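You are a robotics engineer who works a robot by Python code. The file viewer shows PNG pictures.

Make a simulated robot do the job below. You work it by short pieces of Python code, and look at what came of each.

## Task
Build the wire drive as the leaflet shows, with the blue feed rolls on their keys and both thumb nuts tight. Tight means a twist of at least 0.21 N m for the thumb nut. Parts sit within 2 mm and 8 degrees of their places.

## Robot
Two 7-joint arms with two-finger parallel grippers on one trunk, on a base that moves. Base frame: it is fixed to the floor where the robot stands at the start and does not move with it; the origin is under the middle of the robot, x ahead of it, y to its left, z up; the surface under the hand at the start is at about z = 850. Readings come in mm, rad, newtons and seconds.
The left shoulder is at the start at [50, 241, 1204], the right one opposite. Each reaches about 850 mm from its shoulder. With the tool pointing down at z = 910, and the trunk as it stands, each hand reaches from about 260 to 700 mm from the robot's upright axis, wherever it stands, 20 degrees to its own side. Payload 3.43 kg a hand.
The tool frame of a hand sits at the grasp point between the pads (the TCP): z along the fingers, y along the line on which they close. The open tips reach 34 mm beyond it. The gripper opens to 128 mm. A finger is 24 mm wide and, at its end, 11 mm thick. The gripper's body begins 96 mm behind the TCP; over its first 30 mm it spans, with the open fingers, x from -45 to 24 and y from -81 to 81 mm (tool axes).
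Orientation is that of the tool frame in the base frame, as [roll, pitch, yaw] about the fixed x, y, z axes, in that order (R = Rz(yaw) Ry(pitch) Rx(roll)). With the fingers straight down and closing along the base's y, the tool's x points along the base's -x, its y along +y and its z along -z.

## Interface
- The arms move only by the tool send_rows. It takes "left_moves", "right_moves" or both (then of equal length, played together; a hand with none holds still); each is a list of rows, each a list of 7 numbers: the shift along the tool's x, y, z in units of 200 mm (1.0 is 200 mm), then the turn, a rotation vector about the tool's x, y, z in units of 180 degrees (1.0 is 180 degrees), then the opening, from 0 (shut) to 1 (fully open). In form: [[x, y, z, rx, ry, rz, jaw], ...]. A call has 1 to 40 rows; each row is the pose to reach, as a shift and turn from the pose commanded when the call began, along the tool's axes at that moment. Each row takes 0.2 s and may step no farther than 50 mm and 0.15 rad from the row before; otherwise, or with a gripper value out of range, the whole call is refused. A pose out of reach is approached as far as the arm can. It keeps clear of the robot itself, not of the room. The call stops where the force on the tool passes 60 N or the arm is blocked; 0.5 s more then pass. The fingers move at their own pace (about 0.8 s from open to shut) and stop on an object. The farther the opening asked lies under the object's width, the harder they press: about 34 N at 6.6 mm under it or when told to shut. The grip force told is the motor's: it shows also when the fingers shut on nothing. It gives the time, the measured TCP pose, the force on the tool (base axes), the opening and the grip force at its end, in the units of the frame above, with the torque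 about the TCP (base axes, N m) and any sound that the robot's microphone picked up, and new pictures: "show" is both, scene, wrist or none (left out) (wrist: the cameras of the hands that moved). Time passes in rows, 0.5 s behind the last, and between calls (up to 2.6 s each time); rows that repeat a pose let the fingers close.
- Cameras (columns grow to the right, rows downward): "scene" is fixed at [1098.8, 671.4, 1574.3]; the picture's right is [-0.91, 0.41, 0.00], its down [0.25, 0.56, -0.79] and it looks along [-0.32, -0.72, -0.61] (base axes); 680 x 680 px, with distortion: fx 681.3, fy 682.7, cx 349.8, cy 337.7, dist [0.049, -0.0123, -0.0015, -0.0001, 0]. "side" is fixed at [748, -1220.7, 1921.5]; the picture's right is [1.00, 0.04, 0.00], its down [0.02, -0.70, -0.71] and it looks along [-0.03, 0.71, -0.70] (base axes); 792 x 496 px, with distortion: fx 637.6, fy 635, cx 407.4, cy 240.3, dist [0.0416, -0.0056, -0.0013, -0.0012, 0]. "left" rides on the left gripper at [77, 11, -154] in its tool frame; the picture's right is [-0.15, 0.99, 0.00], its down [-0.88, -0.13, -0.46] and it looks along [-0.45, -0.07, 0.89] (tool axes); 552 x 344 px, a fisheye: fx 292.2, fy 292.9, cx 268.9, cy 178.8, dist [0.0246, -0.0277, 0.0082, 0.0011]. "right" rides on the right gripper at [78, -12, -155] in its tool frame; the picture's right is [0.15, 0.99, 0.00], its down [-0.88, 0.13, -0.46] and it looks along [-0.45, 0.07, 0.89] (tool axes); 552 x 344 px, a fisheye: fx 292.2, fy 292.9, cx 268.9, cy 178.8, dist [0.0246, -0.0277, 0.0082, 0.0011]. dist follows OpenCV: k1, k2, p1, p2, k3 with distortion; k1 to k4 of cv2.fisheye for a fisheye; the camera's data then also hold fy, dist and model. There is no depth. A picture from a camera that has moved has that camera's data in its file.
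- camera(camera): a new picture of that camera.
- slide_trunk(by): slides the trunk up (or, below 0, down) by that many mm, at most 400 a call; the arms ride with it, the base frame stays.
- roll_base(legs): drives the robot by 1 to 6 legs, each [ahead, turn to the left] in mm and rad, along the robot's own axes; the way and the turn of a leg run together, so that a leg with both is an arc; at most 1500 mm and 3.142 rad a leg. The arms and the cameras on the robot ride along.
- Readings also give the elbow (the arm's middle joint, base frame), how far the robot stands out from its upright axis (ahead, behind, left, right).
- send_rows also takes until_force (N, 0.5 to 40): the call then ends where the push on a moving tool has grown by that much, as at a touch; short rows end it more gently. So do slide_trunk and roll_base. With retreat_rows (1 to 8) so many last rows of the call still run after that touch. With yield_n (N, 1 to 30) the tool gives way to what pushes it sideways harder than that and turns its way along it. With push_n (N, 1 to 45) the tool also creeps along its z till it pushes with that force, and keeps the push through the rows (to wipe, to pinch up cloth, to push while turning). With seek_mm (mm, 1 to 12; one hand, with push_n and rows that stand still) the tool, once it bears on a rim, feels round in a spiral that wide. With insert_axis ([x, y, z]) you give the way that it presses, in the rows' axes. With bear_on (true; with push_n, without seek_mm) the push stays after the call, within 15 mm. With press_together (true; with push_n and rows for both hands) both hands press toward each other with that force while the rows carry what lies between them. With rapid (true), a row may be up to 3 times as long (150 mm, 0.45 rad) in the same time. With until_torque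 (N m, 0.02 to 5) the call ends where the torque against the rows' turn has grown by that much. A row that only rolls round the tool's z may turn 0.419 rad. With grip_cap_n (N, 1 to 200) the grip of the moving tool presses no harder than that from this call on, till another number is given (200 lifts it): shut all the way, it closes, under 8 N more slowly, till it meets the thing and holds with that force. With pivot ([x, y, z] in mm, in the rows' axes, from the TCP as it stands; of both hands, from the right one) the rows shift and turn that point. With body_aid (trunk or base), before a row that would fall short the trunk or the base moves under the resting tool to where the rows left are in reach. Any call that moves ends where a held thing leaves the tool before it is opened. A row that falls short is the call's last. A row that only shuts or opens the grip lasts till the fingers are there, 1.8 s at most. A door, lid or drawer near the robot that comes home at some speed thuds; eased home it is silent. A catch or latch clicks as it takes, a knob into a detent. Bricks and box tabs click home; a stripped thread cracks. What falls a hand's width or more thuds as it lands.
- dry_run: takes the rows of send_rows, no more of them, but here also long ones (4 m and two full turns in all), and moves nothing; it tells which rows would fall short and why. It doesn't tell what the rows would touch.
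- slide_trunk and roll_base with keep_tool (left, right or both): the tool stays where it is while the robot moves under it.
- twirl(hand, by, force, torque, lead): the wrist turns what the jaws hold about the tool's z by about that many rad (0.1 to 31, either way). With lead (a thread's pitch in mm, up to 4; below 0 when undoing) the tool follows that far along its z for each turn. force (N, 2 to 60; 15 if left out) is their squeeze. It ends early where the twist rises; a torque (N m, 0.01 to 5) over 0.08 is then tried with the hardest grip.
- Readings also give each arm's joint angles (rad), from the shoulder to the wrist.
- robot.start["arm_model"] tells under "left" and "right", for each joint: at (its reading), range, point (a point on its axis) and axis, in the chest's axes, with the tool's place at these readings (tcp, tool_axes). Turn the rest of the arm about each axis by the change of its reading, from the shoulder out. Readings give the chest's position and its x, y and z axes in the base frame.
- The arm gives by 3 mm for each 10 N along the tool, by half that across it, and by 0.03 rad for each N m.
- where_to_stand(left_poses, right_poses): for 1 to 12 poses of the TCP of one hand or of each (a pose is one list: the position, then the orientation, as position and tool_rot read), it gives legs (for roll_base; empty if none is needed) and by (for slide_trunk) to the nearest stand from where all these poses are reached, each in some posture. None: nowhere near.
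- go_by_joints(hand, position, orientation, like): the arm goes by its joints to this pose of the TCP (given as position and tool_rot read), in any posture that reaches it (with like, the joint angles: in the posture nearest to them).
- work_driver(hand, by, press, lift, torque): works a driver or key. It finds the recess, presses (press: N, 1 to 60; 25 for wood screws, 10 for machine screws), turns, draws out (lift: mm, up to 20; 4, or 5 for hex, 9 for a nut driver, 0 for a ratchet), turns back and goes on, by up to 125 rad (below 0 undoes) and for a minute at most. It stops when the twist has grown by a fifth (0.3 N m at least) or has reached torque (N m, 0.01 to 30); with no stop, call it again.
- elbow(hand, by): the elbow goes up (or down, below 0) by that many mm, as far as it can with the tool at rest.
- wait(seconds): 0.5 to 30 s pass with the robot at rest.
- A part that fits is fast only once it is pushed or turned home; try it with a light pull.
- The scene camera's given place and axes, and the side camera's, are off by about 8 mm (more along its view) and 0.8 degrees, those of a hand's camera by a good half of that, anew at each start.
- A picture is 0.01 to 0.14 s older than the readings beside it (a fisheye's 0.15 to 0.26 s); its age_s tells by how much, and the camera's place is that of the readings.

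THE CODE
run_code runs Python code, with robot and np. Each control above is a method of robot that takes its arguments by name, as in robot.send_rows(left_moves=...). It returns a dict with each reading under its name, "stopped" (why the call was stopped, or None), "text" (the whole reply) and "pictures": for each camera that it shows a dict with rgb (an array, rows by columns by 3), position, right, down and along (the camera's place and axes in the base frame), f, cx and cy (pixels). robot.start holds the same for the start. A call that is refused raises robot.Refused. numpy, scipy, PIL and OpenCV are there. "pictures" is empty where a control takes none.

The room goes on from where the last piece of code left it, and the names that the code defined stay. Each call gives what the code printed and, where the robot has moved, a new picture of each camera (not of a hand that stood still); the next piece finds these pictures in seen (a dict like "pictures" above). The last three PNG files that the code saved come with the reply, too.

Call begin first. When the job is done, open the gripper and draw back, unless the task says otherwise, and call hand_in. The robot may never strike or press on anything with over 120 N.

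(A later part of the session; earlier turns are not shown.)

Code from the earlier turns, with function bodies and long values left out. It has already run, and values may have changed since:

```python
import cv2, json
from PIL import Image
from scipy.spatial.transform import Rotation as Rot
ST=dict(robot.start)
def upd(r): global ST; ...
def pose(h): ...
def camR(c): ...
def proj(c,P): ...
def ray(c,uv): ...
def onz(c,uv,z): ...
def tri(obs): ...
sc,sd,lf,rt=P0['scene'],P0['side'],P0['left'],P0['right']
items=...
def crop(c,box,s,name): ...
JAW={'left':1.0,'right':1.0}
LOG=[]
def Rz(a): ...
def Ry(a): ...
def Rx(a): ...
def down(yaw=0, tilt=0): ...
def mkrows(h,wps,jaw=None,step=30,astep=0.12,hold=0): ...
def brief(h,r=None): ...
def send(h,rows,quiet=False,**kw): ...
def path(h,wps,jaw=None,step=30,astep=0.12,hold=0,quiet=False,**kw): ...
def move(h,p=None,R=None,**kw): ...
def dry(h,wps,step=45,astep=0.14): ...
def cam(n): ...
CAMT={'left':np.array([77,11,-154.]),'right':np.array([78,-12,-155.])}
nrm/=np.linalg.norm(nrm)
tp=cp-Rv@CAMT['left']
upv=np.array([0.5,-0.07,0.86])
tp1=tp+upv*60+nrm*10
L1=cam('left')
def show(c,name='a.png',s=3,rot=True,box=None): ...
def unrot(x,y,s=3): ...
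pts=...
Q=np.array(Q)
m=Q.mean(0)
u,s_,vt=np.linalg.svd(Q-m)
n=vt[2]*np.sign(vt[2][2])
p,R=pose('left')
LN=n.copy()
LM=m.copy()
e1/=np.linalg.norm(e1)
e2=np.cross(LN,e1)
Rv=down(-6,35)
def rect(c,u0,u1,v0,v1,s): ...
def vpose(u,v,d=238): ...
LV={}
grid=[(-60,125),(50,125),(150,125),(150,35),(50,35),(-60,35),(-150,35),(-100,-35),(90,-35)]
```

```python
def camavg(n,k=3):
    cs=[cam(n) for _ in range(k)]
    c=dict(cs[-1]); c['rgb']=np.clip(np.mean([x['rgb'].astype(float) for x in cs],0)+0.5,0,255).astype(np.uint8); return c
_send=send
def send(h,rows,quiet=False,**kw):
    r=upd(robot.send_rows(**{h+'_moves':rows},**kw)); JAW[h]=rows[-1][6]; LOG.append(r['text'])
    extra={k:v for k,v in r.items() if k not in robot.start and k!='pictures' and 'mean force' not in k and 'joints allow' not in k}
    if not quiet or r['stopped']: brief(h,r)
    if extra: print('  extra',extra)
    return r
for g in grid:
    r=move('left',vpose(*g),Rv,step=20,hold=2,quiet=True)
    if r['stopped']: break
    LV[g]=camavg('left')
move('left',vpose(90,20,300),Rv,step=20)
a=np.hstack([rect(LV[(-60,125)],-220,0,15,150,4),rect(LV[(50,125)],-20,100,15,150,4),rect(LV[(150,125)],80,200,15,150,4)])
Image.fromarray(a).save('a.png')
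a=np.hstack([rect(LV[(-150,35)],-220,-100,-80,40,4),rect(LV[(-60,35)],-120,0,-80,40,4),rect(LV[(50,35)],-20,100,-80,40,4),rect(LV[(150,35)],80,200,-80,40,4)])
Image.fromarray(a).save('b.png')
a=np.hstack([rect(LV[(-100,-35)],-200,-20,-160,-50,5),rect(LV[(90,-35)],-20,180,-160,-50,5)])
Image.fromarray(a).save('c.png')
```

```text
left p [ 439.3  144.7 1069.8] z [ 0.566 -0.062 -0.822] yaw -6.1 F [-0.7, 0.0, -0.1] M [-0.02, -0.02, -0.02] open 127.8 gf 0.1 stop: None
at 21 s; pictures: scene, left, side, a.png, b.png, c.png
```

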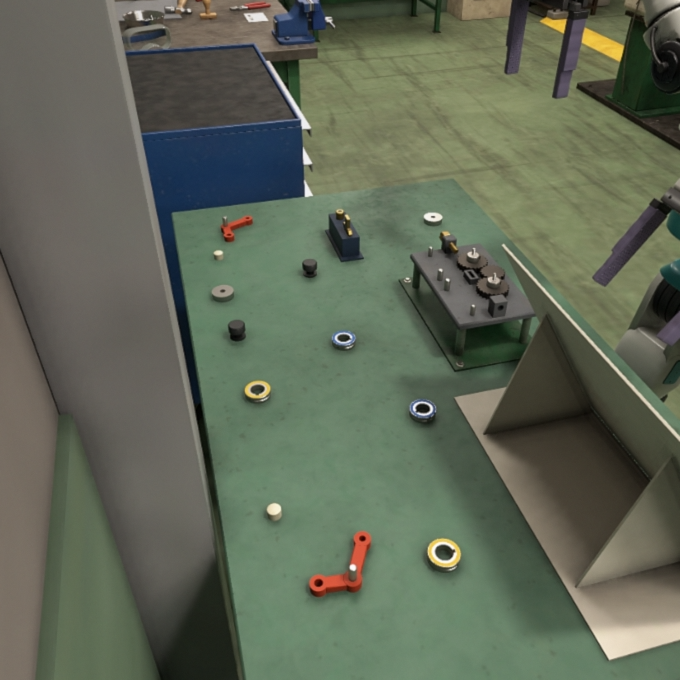

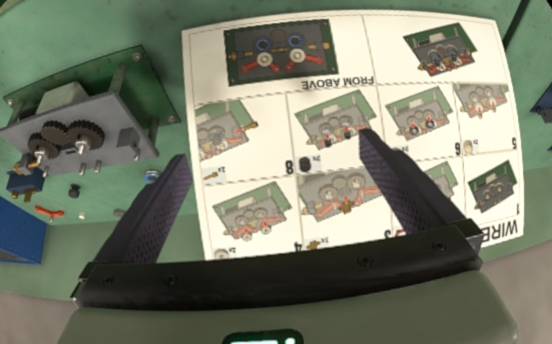

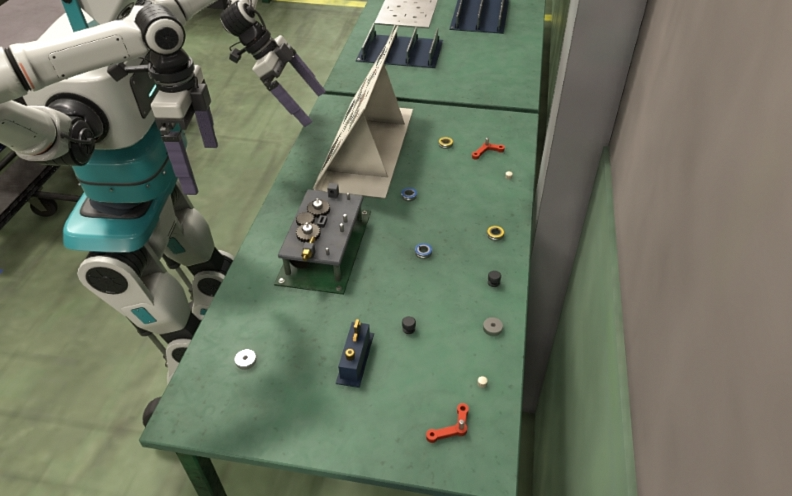

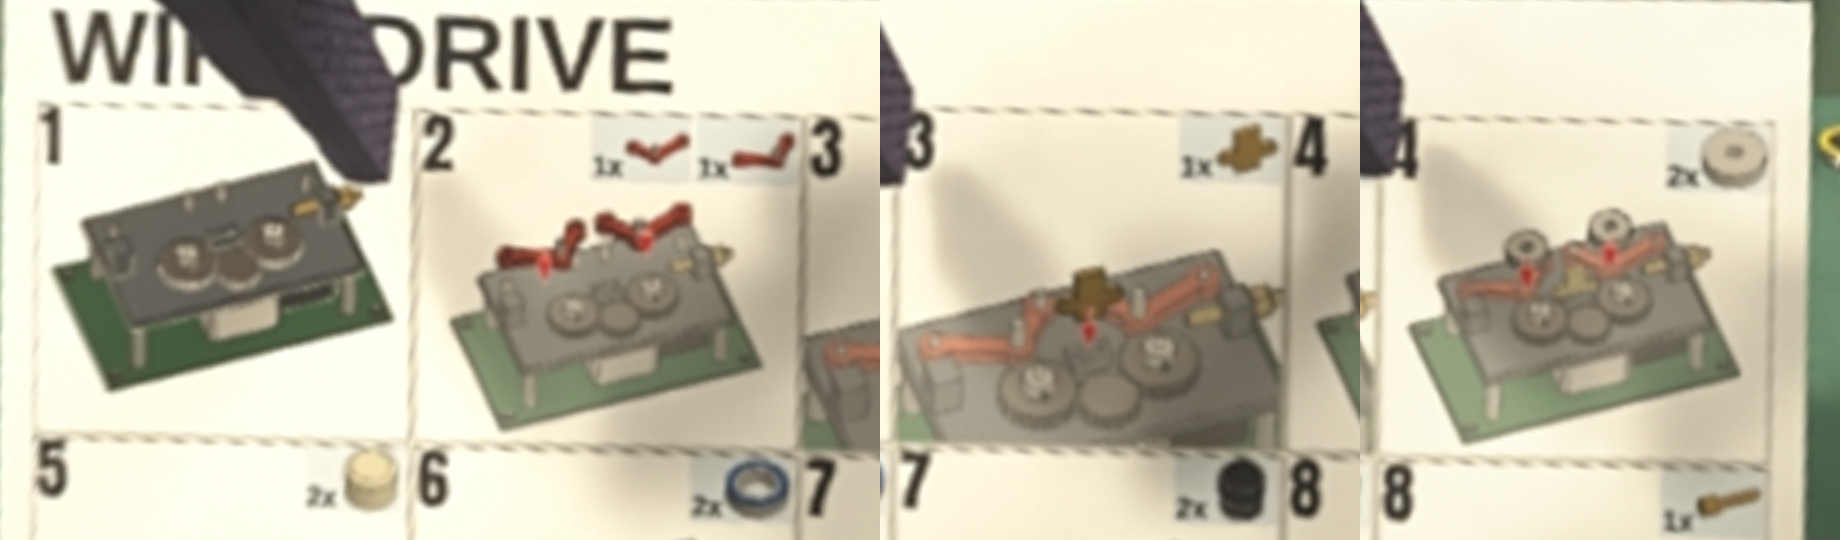

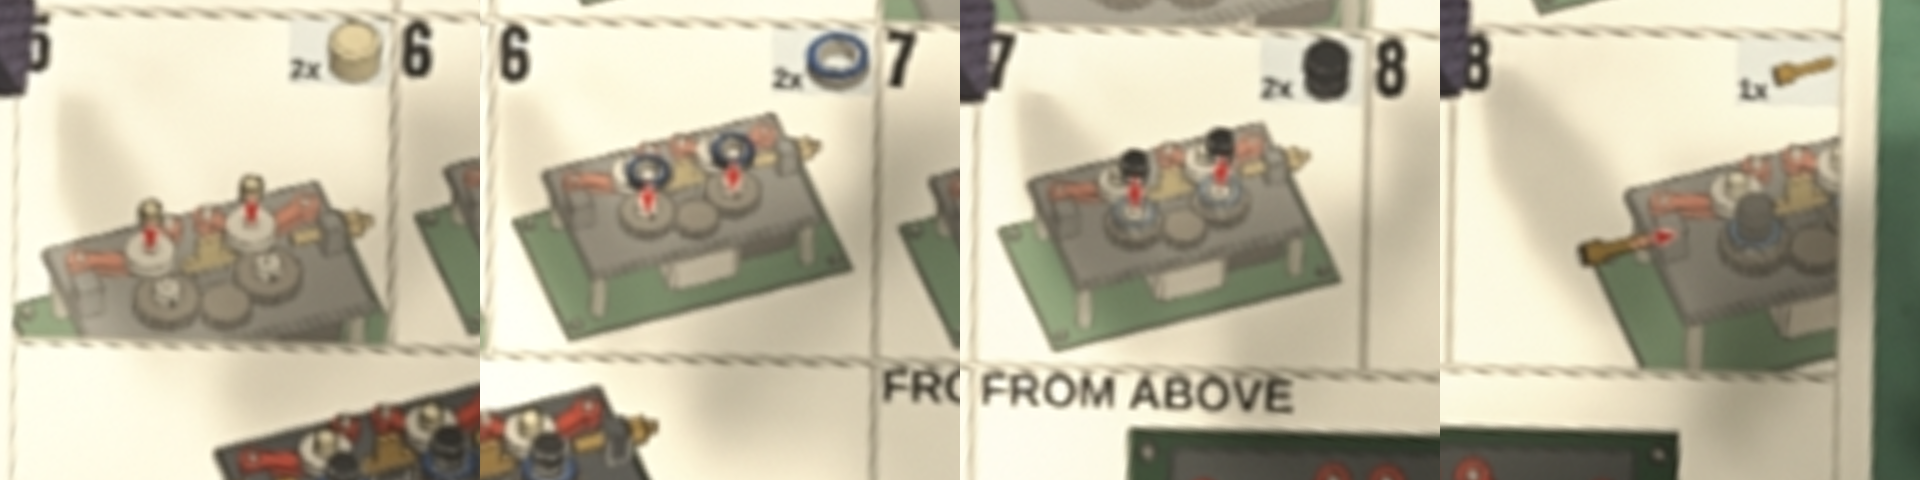

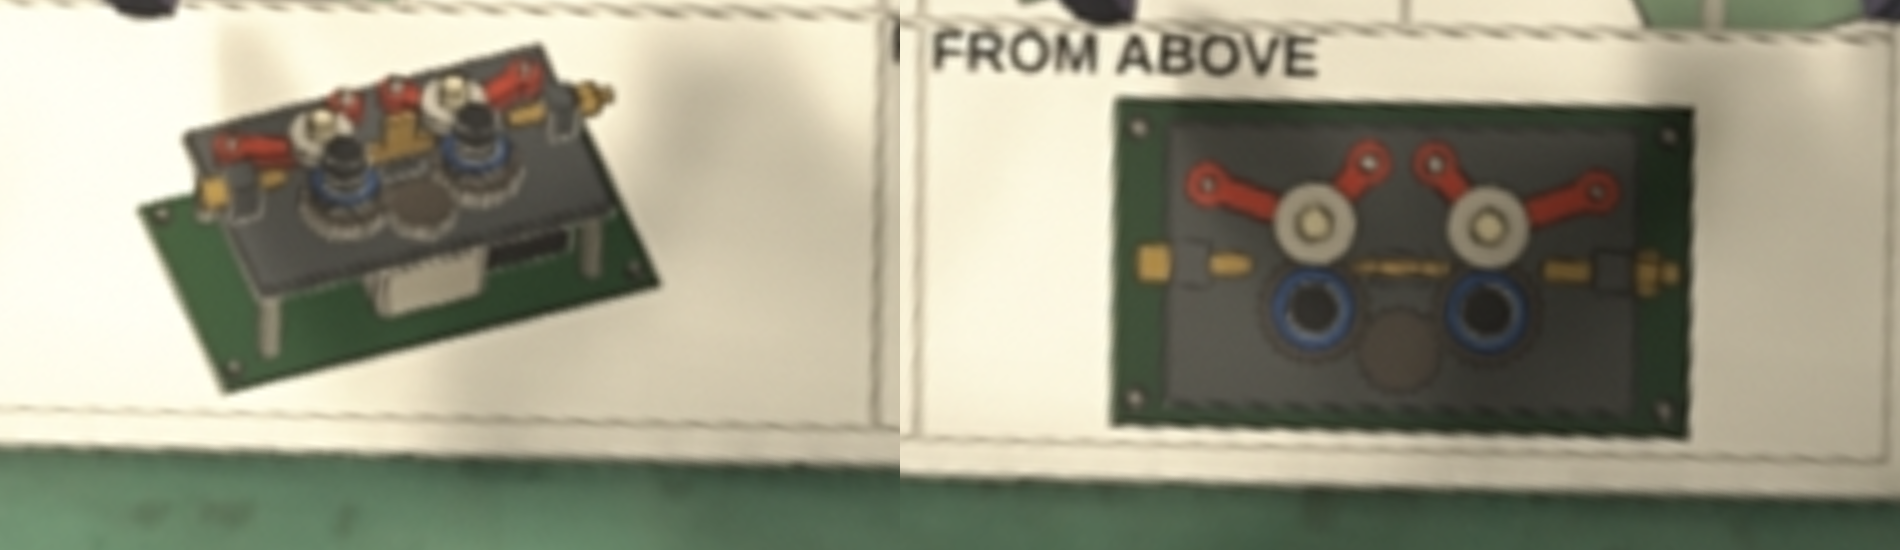

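```python
def rpy(R): return [float(x) for x in Rot.from_matrix(R).as_euler('xyz')]
def P6(p,R): return [float(x) for x in p]+rpy(R)
parts={k:tri([(sc,a),(sd,b)])[0] for k,(a,b) in items.items()}
for k in ['blueA','blueB','nutA','nutB','rollGrey','rollWhite','keyA','keyB','armApin','armBpin','holder']:
    p=parts[k].copy(); p[2]+=22
    for h in ['left','right']:
        r=robot.where_to_stand(**{h+'_poses':[P6(p,down(-7))]})
        print(k,h,p.round(),r['text'][:300].replace('\n',' | '))
print(onz(sd,(152,412),80))
```

```text
blueA left [ 743. -169.  887.] legs: [[0.0, -0.785], [106.1, 0.0], [0.0, -0.262]] | by: 0.0
blueA right [ 743. -169.  887.] legs: [[0.0, 0.464], [167.7, 0.0], [0.0, -0.202]] | by: 0.0
blueB left [703.  36. 885.] legs: [[150.0, 0.0], [0.0, -0.262]] | by: 0.0
blueB right [703.  36. 885.] legs: [[0.0, 0.464], [167.7, 0.0], [0.0, -0.202]] | by: 0.0
nutA left [ 716. -397.  901.] legs: [[0.0, -0.785], [106.1, 0.0], [0.0, -0.785]] | by: 0.0
nutA right [ 716. -397.  901.] legs: [[0.0, -1.107], [167.7, 0.0], [0.0, 1.63]] | by: 0.0
nutB left [ 901. -263.  901.] legs: [[150.0, 0.0], [0.0, -1.571]] | by: -200.0
nutB right [ 901. -263.  901.] legs: [[0.0, -0.464], [167.7, 0.0], [0.0, 2.035]] | by: -200.0
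rollGrey left [ 892. -391.  889.] legs: [[0.0, -1.326], [309.2, 0.0], [0.0, -0.244]] | by: -100.0
rollGrey right [ 892. -391.  889.] legs: None | by: None
rollWhite left [ 393. -484.  888.] legs: [[0.0, -1.326], [309.2, 0.0], [0.0, 1.065]] | by: 0.0
rollWhite right [ 393. -484.  888.] legs: [] | by: 0.0
keyA left [ 863. -525.  888.] legs: [[0.0, -1.326], [309.2, 0.0], [0.0, -0.244]] | by: -100.0
keyA right [ 863. -525.  888.] legs: None | by: None
keyB left [966. 121. 888.] legs: None | by: None
keyB right [966. 121. 888.] legs: None | by: None
armApin left [ 819. -626.  910.] legs: [[0.0, -1.419], [986.5, 0.0], [0.0, 0.895]] | by: 0.0
armApin right [ 819. -626.  910.] legs: [[0.0, -1.419], [986.5, 0.0], [0.0, 2.99]] | by: 0.0
armBpin left [913. 250. 905.] legs: [[0.0, 1.107], [335.4, 0.0], [0.0, -2.677]] | by: 0.0
armBpin right [913. 250. 905.] legs: [[0.0, 1.107], [335.4, 0.0], [0.0, 0.464]] | by: 0.0
holder left [ 607. -501.  937.] legs: [[0.0, -1.571], [300.0, 0.0], [0.0, 0.524]] | by: 0.0
holder right [ 607. -501.  937.] legs: [[150.0, 0.0]] | by: 0.0
[-108.862 -162.406   80.   ]
at 21 s; pictures: scene, side
```

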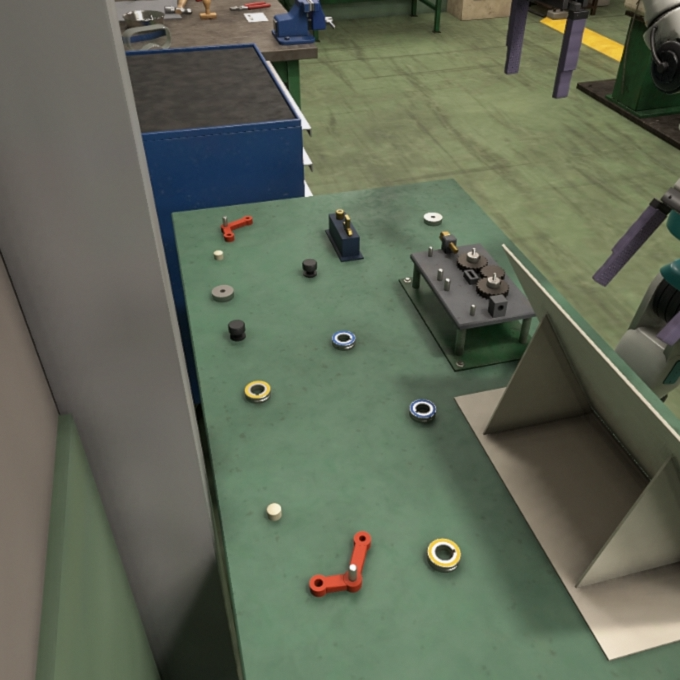

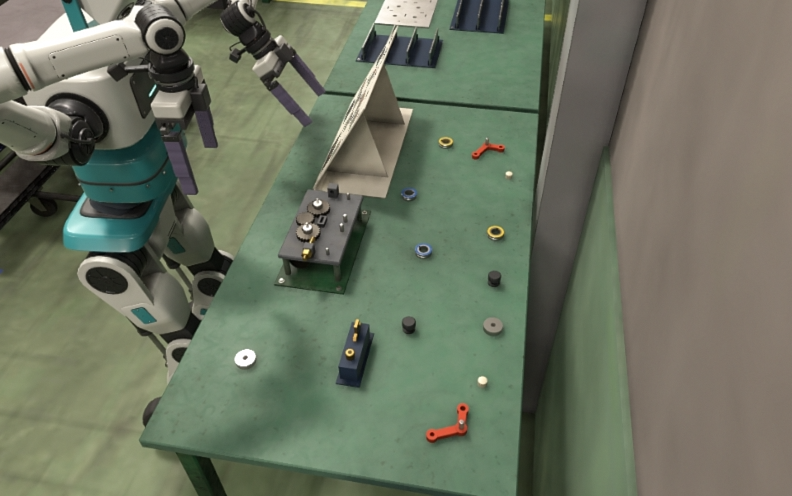

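```python
path('left',[((380,200,1150),None),((340,300,1200),down(0))],step=25)
path('right',[((470,-170,1120),down(-7)),((500,-150,1020),down(-7))],step=25,hold=2)
c=camavg('right'); show(c,'a.png',3)
print(ST['text'])
```

```text
left p [ 339.2  299.3 1200.3] z [ 0.005 -0.003 -1.   ] yaw -0.0 F [0.0, -0.3, 0.5] M [-0.03, 0.0, 0.01] open 127.8 gf 0.1 stop: None
right p [ 488.4 -159.3 1059.9] z [-0.001 -0.    -1.   ] yaw -7.1 F [0.3, 0.1, 0.0] M [-0.03, -0.03, 0.01] open 127.9 gf 0.0 stop: None
  extra {'right hand out of reach, approached as far as the arm can': 'row 13 (row 13: joint 1, 2 at its end (1 is at the shoulder); short by 22.0 mm and 0.0 rad)'}
time: 26.1
left_position: [339.1, 299.1, 1200.2]
left_tool_rot: [-3.141, 0.007, 3.141]
left_ft_force: [0.4, -0.2, 0.1]
left_moment: [-0.01, 0.01, 0.04]
left_opening: 127.8
left_gripper_force: 0.0
left_joint angles: [2.215, 1.114, -1.532, 1.958, 2.1, -2.007, 0.972]
left_elbow: [176.2, 511.4, 1299.3]
right_position: [488.4, -159.3, 1059.9]
right_tool_rot: [-3.141, -0.001, 3.018]
right_ft_force: [0.3, 0.1, 0.0]
right_moment: [-0.03, -0.03, 0.01]
right_opening: 127.9
right_gripper_force: 0.0
right_joint angles: [-1.15, 2.567, 1.267, 1.593, -1.22, 1.501, -2.065]
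right_elbow: [300.7, -394.1, 1311.3]
right hand out of reach, approached as far as the arm can: row 13 (row 13: joint 1, 2 at its end (1 is at the shoulder); short by 22.0 mm and 0.0 rad)
right joints allow a turn about the tool's z of: [5.061, -0.873]
trunk travel left (down, up): [-375.0, 26.0]
robot x, y, heading: [0.5, 1.8, 0.005]
stands out: [536.0, 280.0, 574.0, 463.0]
chest position: [-0.6, -1.1, 1204.8]
chest axes: [[1.0, 0.0, 0.0002], [0.0, 1.0, -0.0001], [-0.0002, 0.0001, 1.0]]
at 26 s; pictures: scene, right, left, side, a.png
```

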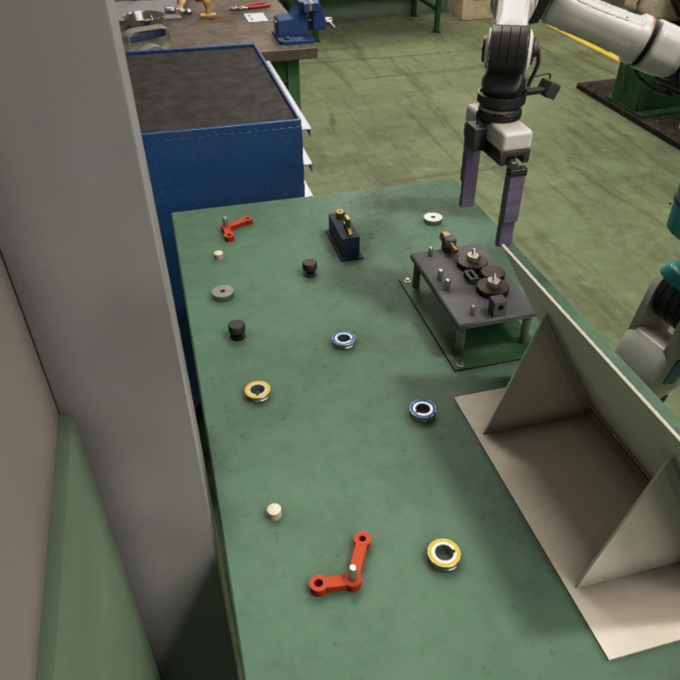

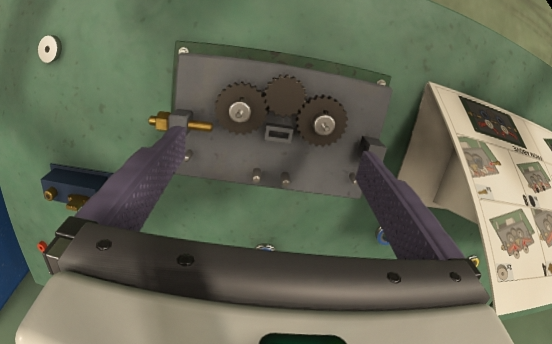

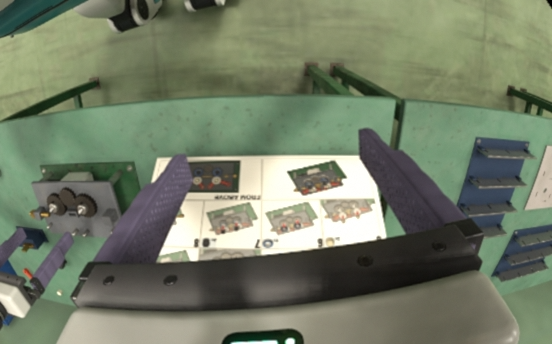

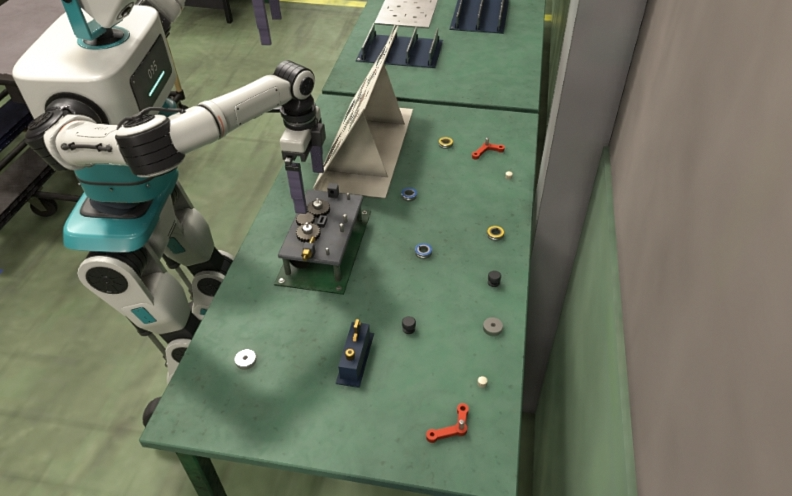

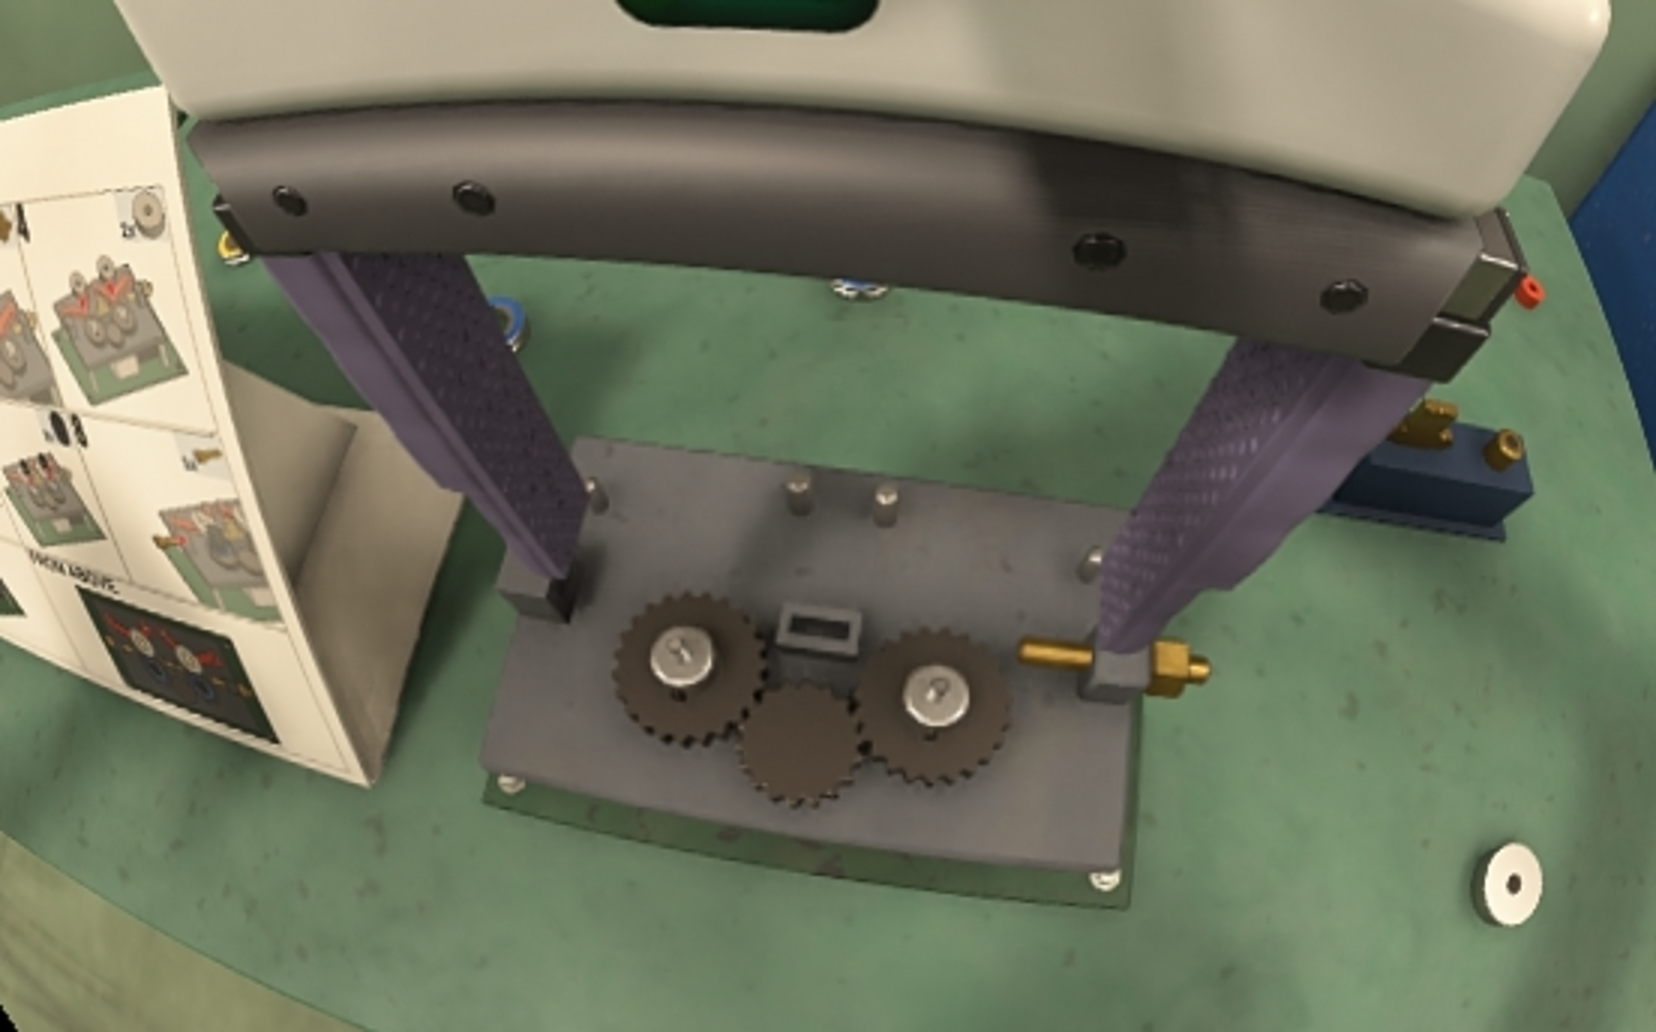

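```python
AM=robot.start['arm_model']
def rodr(a,t):
    K=np.array([[0,-a[2],a[1]],[a[2],0,-a[0]],[-a[1],a[0],0]]); return np.eye(3)+np.sin(t)*K+(1-np.cos(t))*K@K
_A={h:(np.array(AM[h]['at']),np.array(AM[h]['point']),np.array(AM[h]['axis'])/np.linalg.norm(AM[h]['axis'],axis=1)[:,None],np.array(AM[h]['tcp']),Rot.from_matrix(np.array(AM[h]['tool_axes']).T).as_matrix(),np.array(AM[h]['range'])) for h in AM}
def chest(): return np.array(ST['chest position']),np.array(ST['chest axes']).T
def fk(h,q,ch=None,full=False):
    at,pt,ax,tcp,Rt,_=_A[h]; cp,cR=ch or chest()
    R=cR.copy(); t=cp.copy(); pts=[];axs=[]
    for i in range(7):
        pts.append(R@pt[i]+t); axs.append(R@ax[i])
        Ri=rodr(ax[i],q[i]-at[i]); t=R@(pt[i]-Ri@pt[i])+t; R=R@Ri
    if full: return R@tcp+t,R@Rt,np.array(pts),np.array(axs)
    return R@tcp+t,R@Rt
def ik(h,p,R,q0,ch=None,it=80,center=0.0):
    rg=_A[h][5]; q=np.array(q0,float); mid=rg.mean(1)
    for k in range(it):
        pp,RR,pts,axs=fk(h,q,ch,True)
        e=np.r_[(p-pp)/300,Rot.from_matrix(R@RR.T).as_rotvec()]
        J=np.vstack([np.cross(axs,pp-pts).T/300,axs.T])
        act=np.ones(7)
        for _ in range(2):
            Ja=J*act
            Ji=Ja.T@np.linalg.inv(Ja@Ja.T+1e-3*np.eye(6)); dq=Ji@e
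            if center and k<it-15:
                x=(q-mid)/((rg[:,1]-rg[:,0])/2); dq+=(np.eye(7)-Ji@Ja)@(-center*x**5*act)
            act=np.where(((q>=rg[:,1]-1e-6)&(dq>0))|((q<=rg[:,0]+1e-6)&(dq<0)),0,act)
        dq*=act
        m_=np.abs(dq).max()
        if m_>0.3: dq*=0.3/m_
        q=np.clip(q+dq,rg[:,0],rg[:,1])
        if not center and np.linalg.norm(e)<1e-4: break
    pp,RR=fk(h,q,ch)
    return q,np.linalg.norm(p-pp),np.linalg.norm(Rot.from_matrix(R@RR.T).as_rotvec())
def margin(h,q): rg=_A[h][5]; return np.minimum(q-rg[:,0],rg[:,1]-q)
def iks(h,p,R,ch=None,n=30,seed=0):
    rg=_A[h][5]; rs=np.random.RandomState(seed); out=[]
    for _ in range(n):
        q,e,a=ik(h,np.array(p,float),R,rs.uniform(rg[:,0],rg[:,1]),ch,center=0.5)
        if e<1 and a<0.01 and not any(np.abs(q-o).max()<0.3 for o in out): out.append(q)
    out.sort(key=lambda q:-margin(h,q).min()); return out
for h in ['left','right']: print(fk(h,ST[h+'_joint angles'])[0],pose(h)[0])
for tgt in [(500,-150,1020),(500,-150,970),(450,-450,880)]:
    print(tgt)
    for q in iks('right',tgt,down(-7)): print(q,'margin %.2f'%margin('right',q).min(),'elbow',fk('right',q,None,True)[2][3])
```

```text
[ 338.678  298.222 1199.779] [ 339.1  299.1 1200.2]
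[ 487.793 -161.013 1060.148] [ 488.4 -159.3 1059.9]
(500, -150, 1020)
[ 1.803  0.553 -1.74   1.555 -1.373  1.529 -2.038] margin 0.48 elbow [ 316.936 -388.357 1264.629]
[ 1.759  0.558 -1.678  1.555  1.73  -1.567  1.11 ] margin 0.44 elbow [ 318.399 -389.649 1253.941]
(500, -150, 970)
[ 1.687  0.559 -1.731  1.569 -1.472  1.473 -2.022] margin 0.53 elbow [ 321.105 -390.101 1233.377]
[ 1.636  0.565 -1.659  1.569  1.626 -1.517  1.123] margin 0.49 elbow [ 321.398 -391.445 1220.854]
(450, -450, 880)
[ 1.159  1.23  -1.322  1.569  1.436 -1.43   0.454] margin 0.58 elbow [ 163.078 -527.977 1160.677]
[ 1.296  1.237 -1.499  1.569 -1.661  1.384 -2.682] margin 0.32 elbow [ 165.625 -528.668 1173.715]
[-0.972  2.174  0.362  1.569  1.986 -0.918  0.377] margin 0.18 elbow [ 210.046 -493.497 1291.885]
[ 1.642 -0.248  1.945  1.569  1.497  1.215  1.968] margin 0.15 elbow [ 354.225 -184.308 1219.132]
[ 1.541 -0.279  1.814  1.57  -1.542 -1.32  -1.176] margin 0.12 elbow [ 352.472 -175.638 1191.058]
at 26 s; pictures: none, as the robot has not moved
```

```python
move('right',(380,-420,1220),down(-7),step=30)
for q in iks('right',(380,-450,1200),down(-7)): print(q,'margin %.2f'%margin('right',q).min())
q,e,a=ik('right',np.array([380,-450,1200.]),down(-7),[1.76,0.8,-1.6,1.6,1.73,-1.5,0.8],center=0.5); print(q,e,a)
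def gbj(h,p,R,like=None):
    kw=dict(hand=h,position=[float(x) for x in p],orientation=rpy(R))
    if like is not None: kw['like']=[float(x) for x in like]
    r=upd(robot.go_by_joints(**kw)); LOG.append(r['text']); brief(h,r); print('  q',ST[h+'_joint angles'],'elbow',ST[h+'_elbow'])
    extra={k:v for k,v in r.items() if k not in robot.start and k!='pictures' and 'mean force' not in k and 'joints allow' not in k}
    if extra: print('  extra',extra)
    return r
try: gbj('right',(380,-450,1200),down(-7),q)
except robot.Refused as ex: print('refused',ex)
```

```text
right p [ 378.7 -422.8 1219.1] z [ 0.001  0.006 -1.   ] yaw -7.0 F [0.2, 1.0, -0.8] M [0.02, 0.01, 0.0] open 127.9 gf 0.1 stop: None
[-0.109  2.163  0.335  1.6    2.172 -1.724  0.334] margin 0.28
[ 2.29  -0.303  1.703  1.6    0.885  1.647  1.986] margin 0.10
[ 2.176 -0.309  1.559  1.601 -2.159 -1.737 -1.223] margin 0.09
[-0.534  1.921  1.028  1.601 -1.225  2.005 -2.658] margin 0.00
[-0.535  1.92   1.029  1.6    1.916 -2.005  0.484] margin 0.00
[ 2.602  1.222 -2.106  1.6   -1.227  2.007 -2.657] margin 0.00
[ 2.601  1.222 -2.105  1.6    1.915 -2.007  0.485] margin 0.00
[ 2.601  1.222 -2.105  1.6    1.915 -2.007  0.485] 2.5421149729252077e-13 4.3656484204548157e-16
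right p [ 380.2 -449.3 1199.4] z [-0.    -0.001 -1.   ] yaw -7.1 F [0.2, -0.3, 0.0] M [0.01, 0.02, 0.01] open 127.9 gf 0.0 stop: None
  q [2.581, 1.227, -2.079, 1.597, 1.906, -2.014, 0.487] elbow [122.1, -528.5, 1299.5]
at 38 s; pictures: scene, right, side
```

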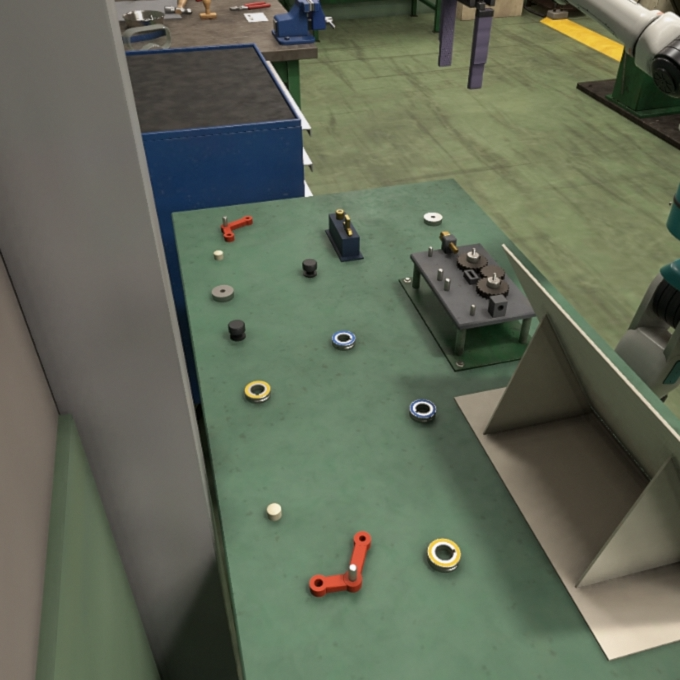

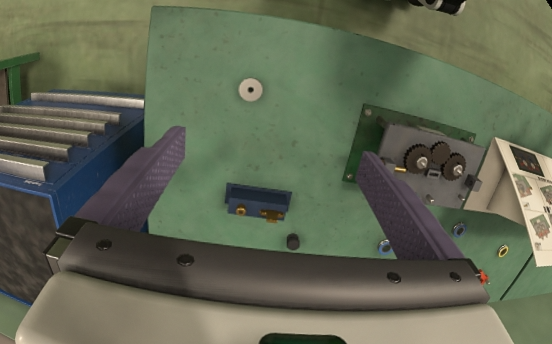

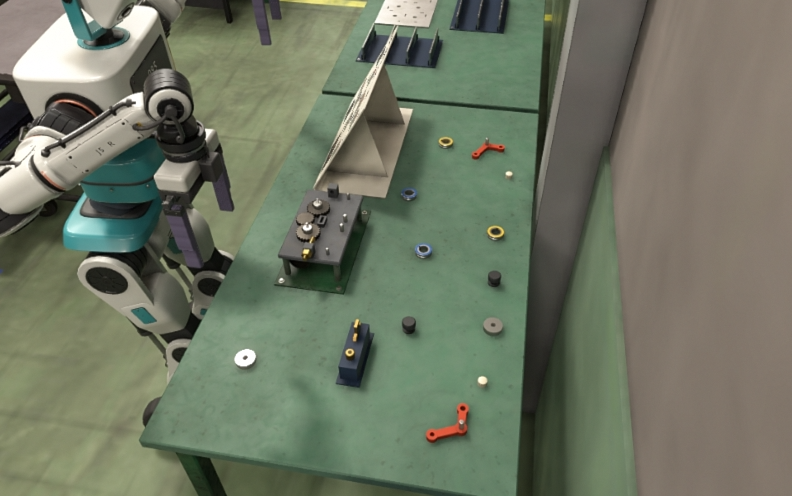

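```python
def snap(h,k=2):
    c=camavg(h,k); p,R=pose(h); c['tp']=p; c['tR']=R; c['h']=h; c['open']=ST[h+'_opening']; c['q']=np.array(ST[h+'_joint angles']); return c
CAL=[]
views=[((430,-460,1000),-7,0),((430,-460,930),-7,0),((420,-470,930),-50,0),((420,-470,940),-95,0),((420,-470,950),-135,0),((420,-470,990),-95,20),
((420,-470,940),-7,-15),((400,-470,930),-7,20),((420,-470,930),40,0),((420,-470,940),85,0),((420,-470,960),130,0),((420,-470,980),170,0),((420,-470,990),85,20),((420,-470,990),85,-15),((450,-420,1030),30,0)]
for p,y,t in views:
    r=move('right',p,down(y,t),step=25,astep=0.14,hold=2,quiet=True)
    if r['stopped']: break
    CAL.append(snap('right'))
    c=CAL[-1]; print(c['tp'],c['tR'].T@(c['position']-c['tp']),c['q'])
def sheet(ims,cols,name,s=1):
    H,W=ims[0].shape[:2]; rows=-(-len(ims)//cols); a=np.zeros((rows*H,cols*W,3),np.uint8)
    for i,im in enumerate(ims): a[i//cols*H:(i//cols+1)*H,i%cols*W:(i%cols+1)*W]=im
    im=Image.fromarray(a)
    if s!=1: im=im.resize((int(im.width*s),int(im.height*s)),Image.BICUBIC)
    im.save(name)
sheet([c['rgb'] for c in CAL],4,'a.png',0.9)
```

```text
[ 429.8 -461.4 1001.4] [  77.725  -10.834 -154.52 ] [ 2.135  1.299 -2.147  1.662  1.712 -1.531  0.435]
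[ 430.1 -458.3  929. ] [  77.231  -12.381 -155.855] [ 1.972  1.297 -2.178  1.672  1.651 -1.342  0.461]
[ 420.1 -471.7  929.8] [  77.955  -12.183 -156.332] [ 1.946  1.349 -2.131  1.679  1.634 -1.368  1.176]
[ 420.5 -469.4  940.1] [  77.116  -11.986 -155.899] [ 1.925  1.353 -2.086  1.688  1.625 -1.395  1.965]
[ 419.7 -471.   950.8] [  77.633  -11.688 -153.837] [ 1.904  1.358 -2.03   1.679  1.632 -1.436  2.663]
[ 419.6 -469.7  989.6] [  77.457  -11.605 -155.511] [ 2.077  1.22  -2.154  1.829  1.424 -1.641  2.213]
[ 420.1 -468.8  939.8] [  77.33   -11.329 -155.049] [ 1.868  1.143 -2.11   1.391  1.834 -1.581  0.305]
[ 400.6 -469.6  930.5] [  78.057  -11.695 -155.136] [ 1.916  1.689 -2.065  2.053  1.276 -1.15   0.552]
[ 419.5 -470.8  928.9] [  77.905  -11.375 -155.787] [ 1.843  1.349 -2.028  1.667  1.621 -1.381 -0.403]
[ 421.1 -469.5  940.5] [  77.423  -11.252 -156.278] [ 1.82   1.365 -1.958  1.693  1.597 -1.419 -1.166]
[ 419.5 -469.8  959.5] [  77.429   -9.952 -156.129] [ 1.806  1.374 -1.895  1.691  1.606 -1.473 -1.963]
[ 417.9 -469.7  981.4] [  78.423   -9.798 -155.638] [ 1.803  1.381 -1.824  1.693  1.611 -1.541 -2.656]
[ 422.5 -471.5  987.9] [  78.839  -11.547 -157.116] [ 1.691  1.424 -1.728  1.468  1.941 -1.494 -1.457]
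[ 420.3 -468.8  991.2] [  78.423  -10.763 -155.253] [ 1.728  1.297 -1.747  1.805  1.384 -1.681 -0.99 ]
[ 447.1 -420.7 1030. ] [  76.463  -12.765 -155.431] [ 1.71   1.239 -1.606  1.665  1.632 -1.662 -0.098]
at 66 s; pictures: scene, right, side, a.png
```

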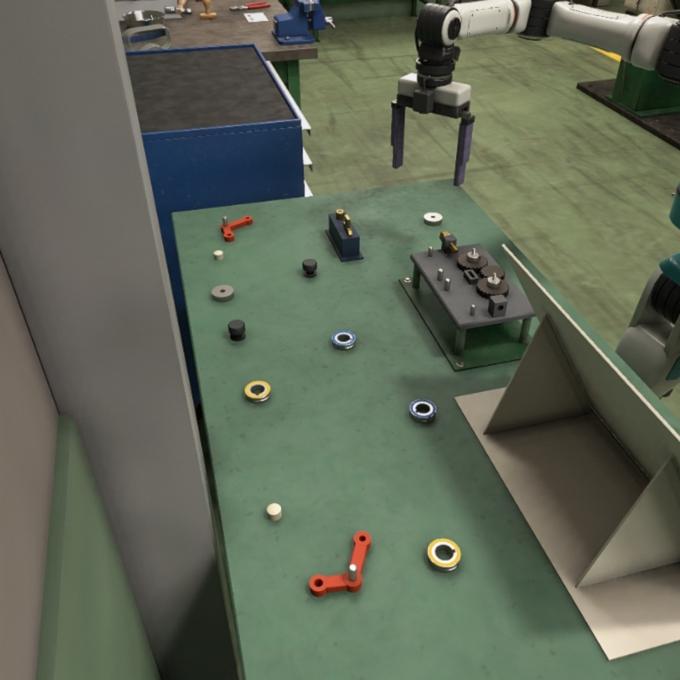

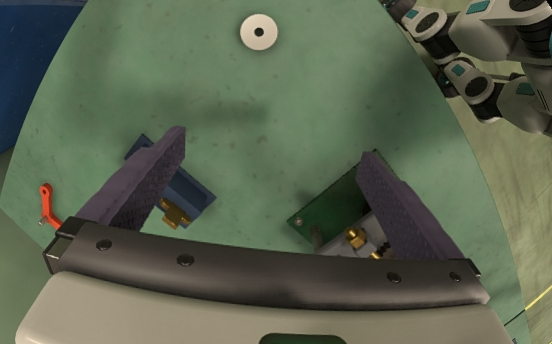

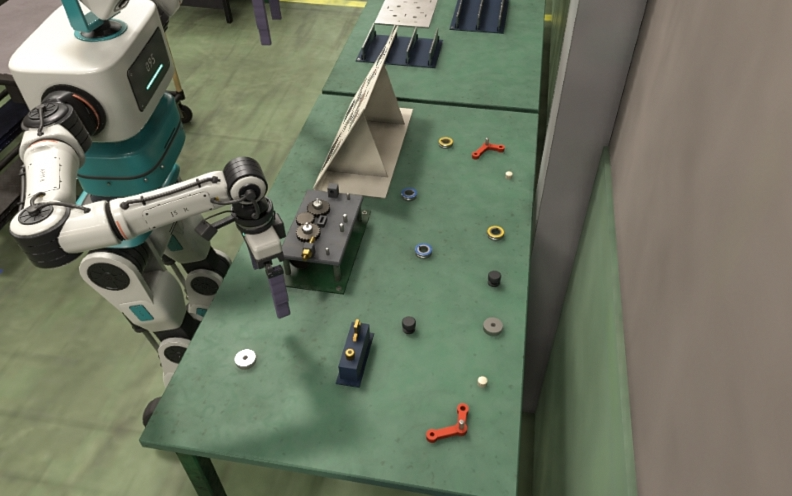

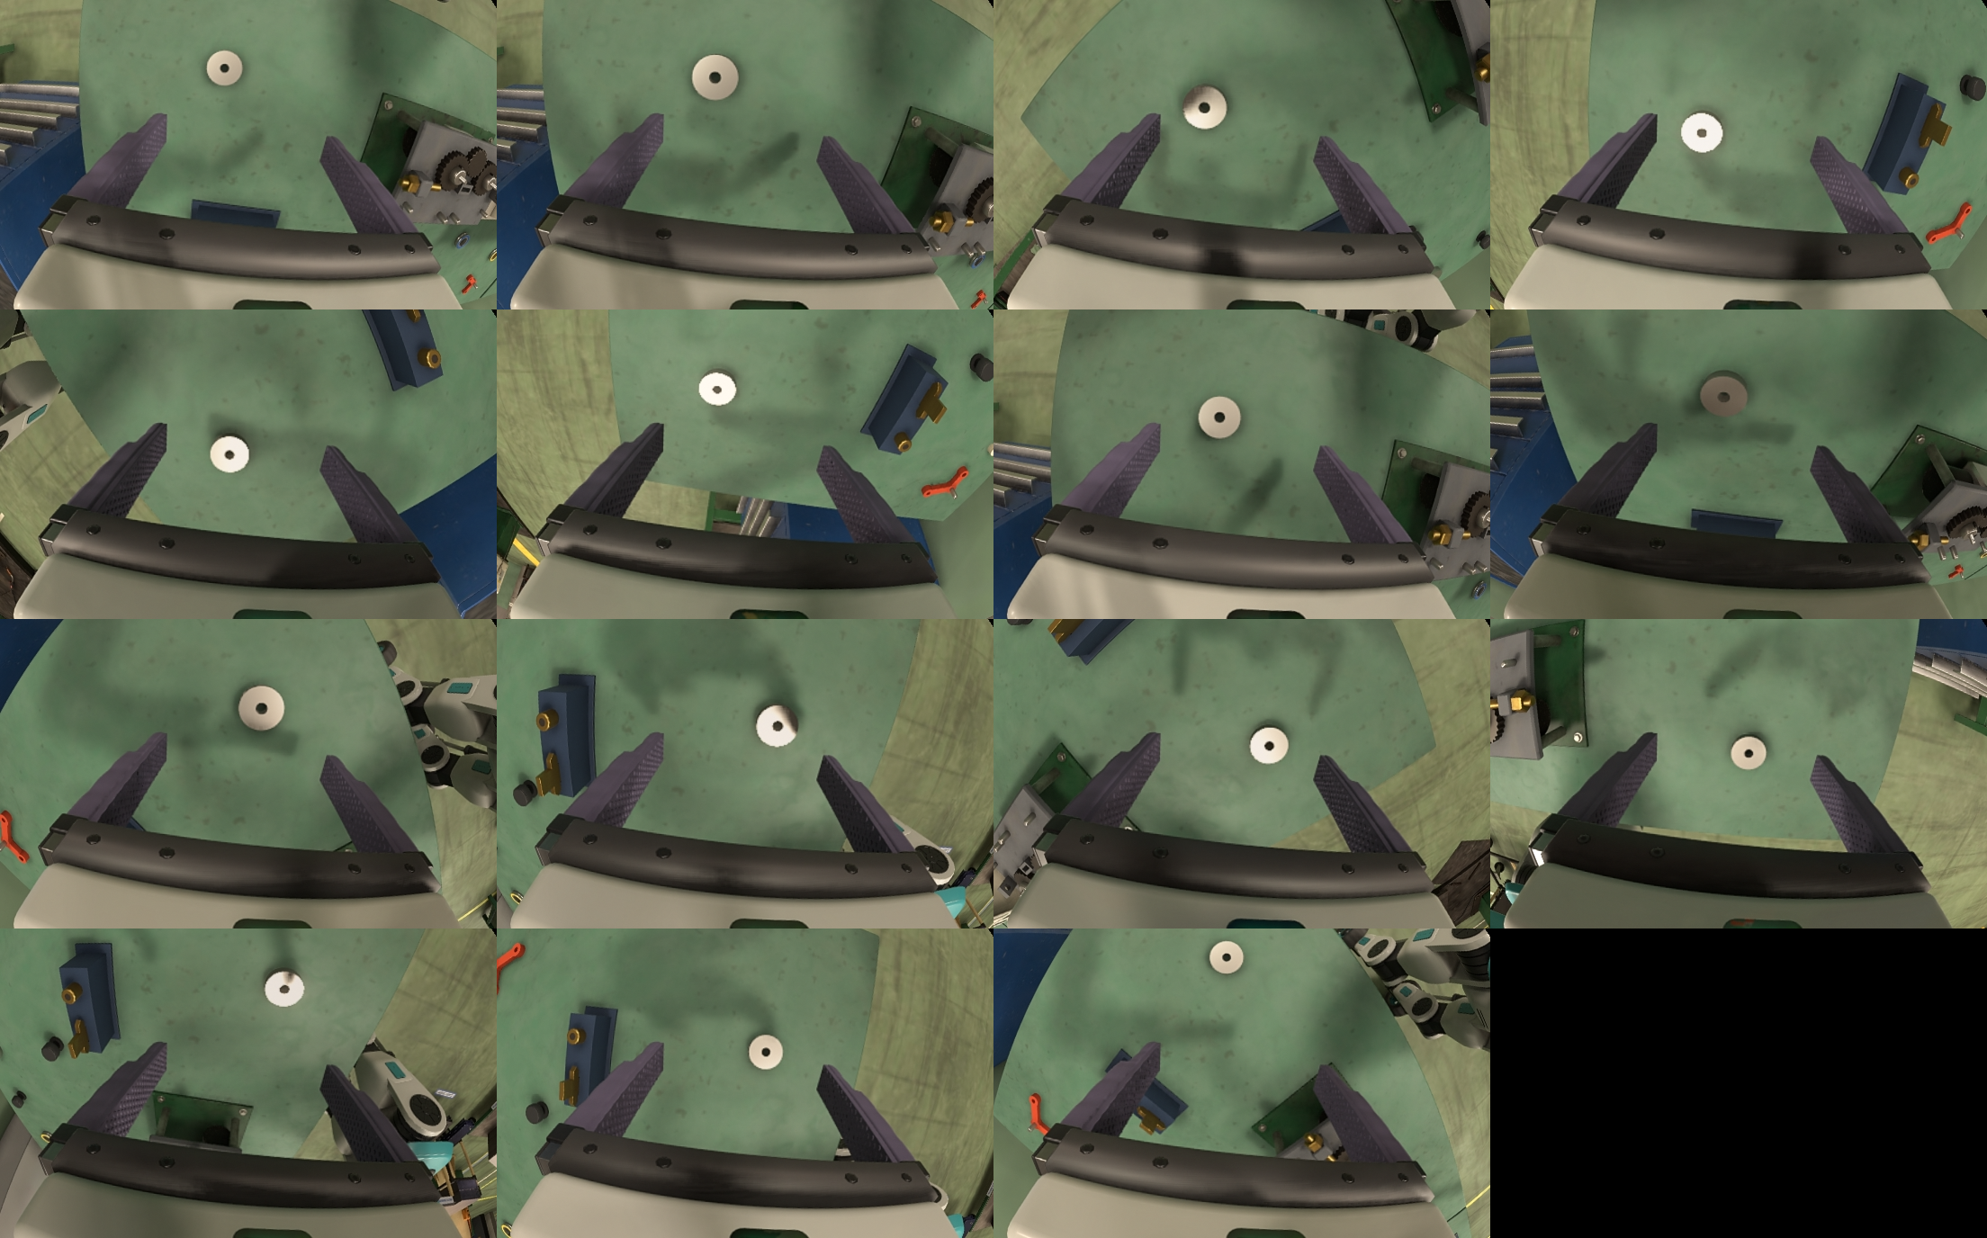

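```python
r=robot.camera(camera='right'); print(r.keys()); print(r['text'])
for i in range(3):
    c=cam('right'); print(c['position'],c['along'],c['age_s'])
for i in range(5):
    r=upd(robot.wait(seconds=0.5)); c=cam('right'); p,R=pose('right'); print(r['time'],r['right_position'],r['right_tool_rot'],R.T@(c['position']-p),r['right_joint angles'],r['chest position'],r['robot x, y, heading'])
for i in range(5):
    r=send('right',[[0,0,0,0,0,0,1.0]]*2,quiet=True,show='wrist'); c=r['pictures']['right']; p,R=pose('right'); print(r['time'],r['right_position'],r['right_tool_rot'],R.T@(c['position']-p),r['right_joint angles'],r['chest position'])
```

```text
dict_keys(['stopped', 'text', 'taken', 'pictures'])
taken
[ 387.5 -471.3 1185.1] [ 0.355  0.291 -0.889] 0.209
[ 387.5 -471.3 1185.1] [ 0.355  0.291 -0.889] 0.209
[ 387.5 -471.3 1185.1] [ 0.355  0.291 -0.889] 0.209
66.9 [446.9, -420.8, 1030.1] [3.134, 0.001, -2.615] [  76.816  -12.836 -155.179] [1.712, 1.239, -1.606, 1.665, 1.632, -1.662, -0.099] [0.5, 1.0, 1221.4] [0.5, 1.8, 0.005]
67.4 [446.9, -420.8, 1030.1] [3.134, 0.001, -2.615] [  76.816  -12.836 -155.179] [1.712, 1.241, -1.606, 1.665, 1.632, -1.662, -0.099] [0.5, 1.0, 1221.4] [0.5, 1.8, 0.005]
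67.9 [446.9, -420.9, 1030.1] [3.134, 0.001, -2.615] [  76.766  -12.749 -155.178] [1.712, 1.241, -1.606, 1.665, 1.632, -1.662, -0.099] [0.5, 1.0, 1221.4] [0.5, 1.8, 0.005]
68.4 [446.9, -420.8, 1030.1] [3.134, 0.001, -2.615] [  76.816  -12.836 -155.179] [1.712, 1.241, -1.606, 1.665, 1.632, -1.662, -0.099] [0.5, 1.0, 1221.4] [0.5, 1.8, 0.005]
68.9 [446.9, -420.8, 1030.1] [3.134, 0.001, -2.615] [  76.816  -12.836 -155.179] [1.712, 1.241, -1.606, 1.665, 1.632, -1.662, -0.099] [0.5, 1.0, 1221.4] [0.5, 1.8, 0.005]
69.4 [446.9, -420.8, 1030.1] [3.134, 0.001, -2.615] [  76.816  -12.836 -155.179] [1.712, 1.241, -1.606, 1.665, 1.632, -1.662, -0.099] [0.5, 1.0, 1221.4]
69.9 [446.9, -420.8, 1030.1] [3.134, 0.001, -2.615] [  76.816  -12.836 -155.179] [1.712, 1.241, -1.606, 1.665, 1.632, -1.662, -0.099] [0.5, 1.0, 1221.4]
70.4 [446.9, -420.8, 1030.1] [3.134, 0.001, -2.615] [  76.816  -12.836 -155.179] [1.712, 1.241, -1.606, 1.665, 1.632, -1.662, -0.099] [0.5, 1.0, 1221.4]
70.9 [446.9, -420.8, 1030.1] [3.134, 0.001, -2.615] [  76.816  -12.836 -155.179] [1.712, 1.241, -1.606, 1.665, 1.632, -1.662, -0.099] [0.5, 1.0, 1221.4]
71.4 [446.9, -420.8, 1030.1] [3.134, 0.001, -2.615] [  76.816  -12.836 -155.179] [1.712, 1.241, -1.606, 1.665, 1.632, -1.662, -0.099] [0.5, 1.0, 1221.4]
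at 71 s; pictures: scene, side
```

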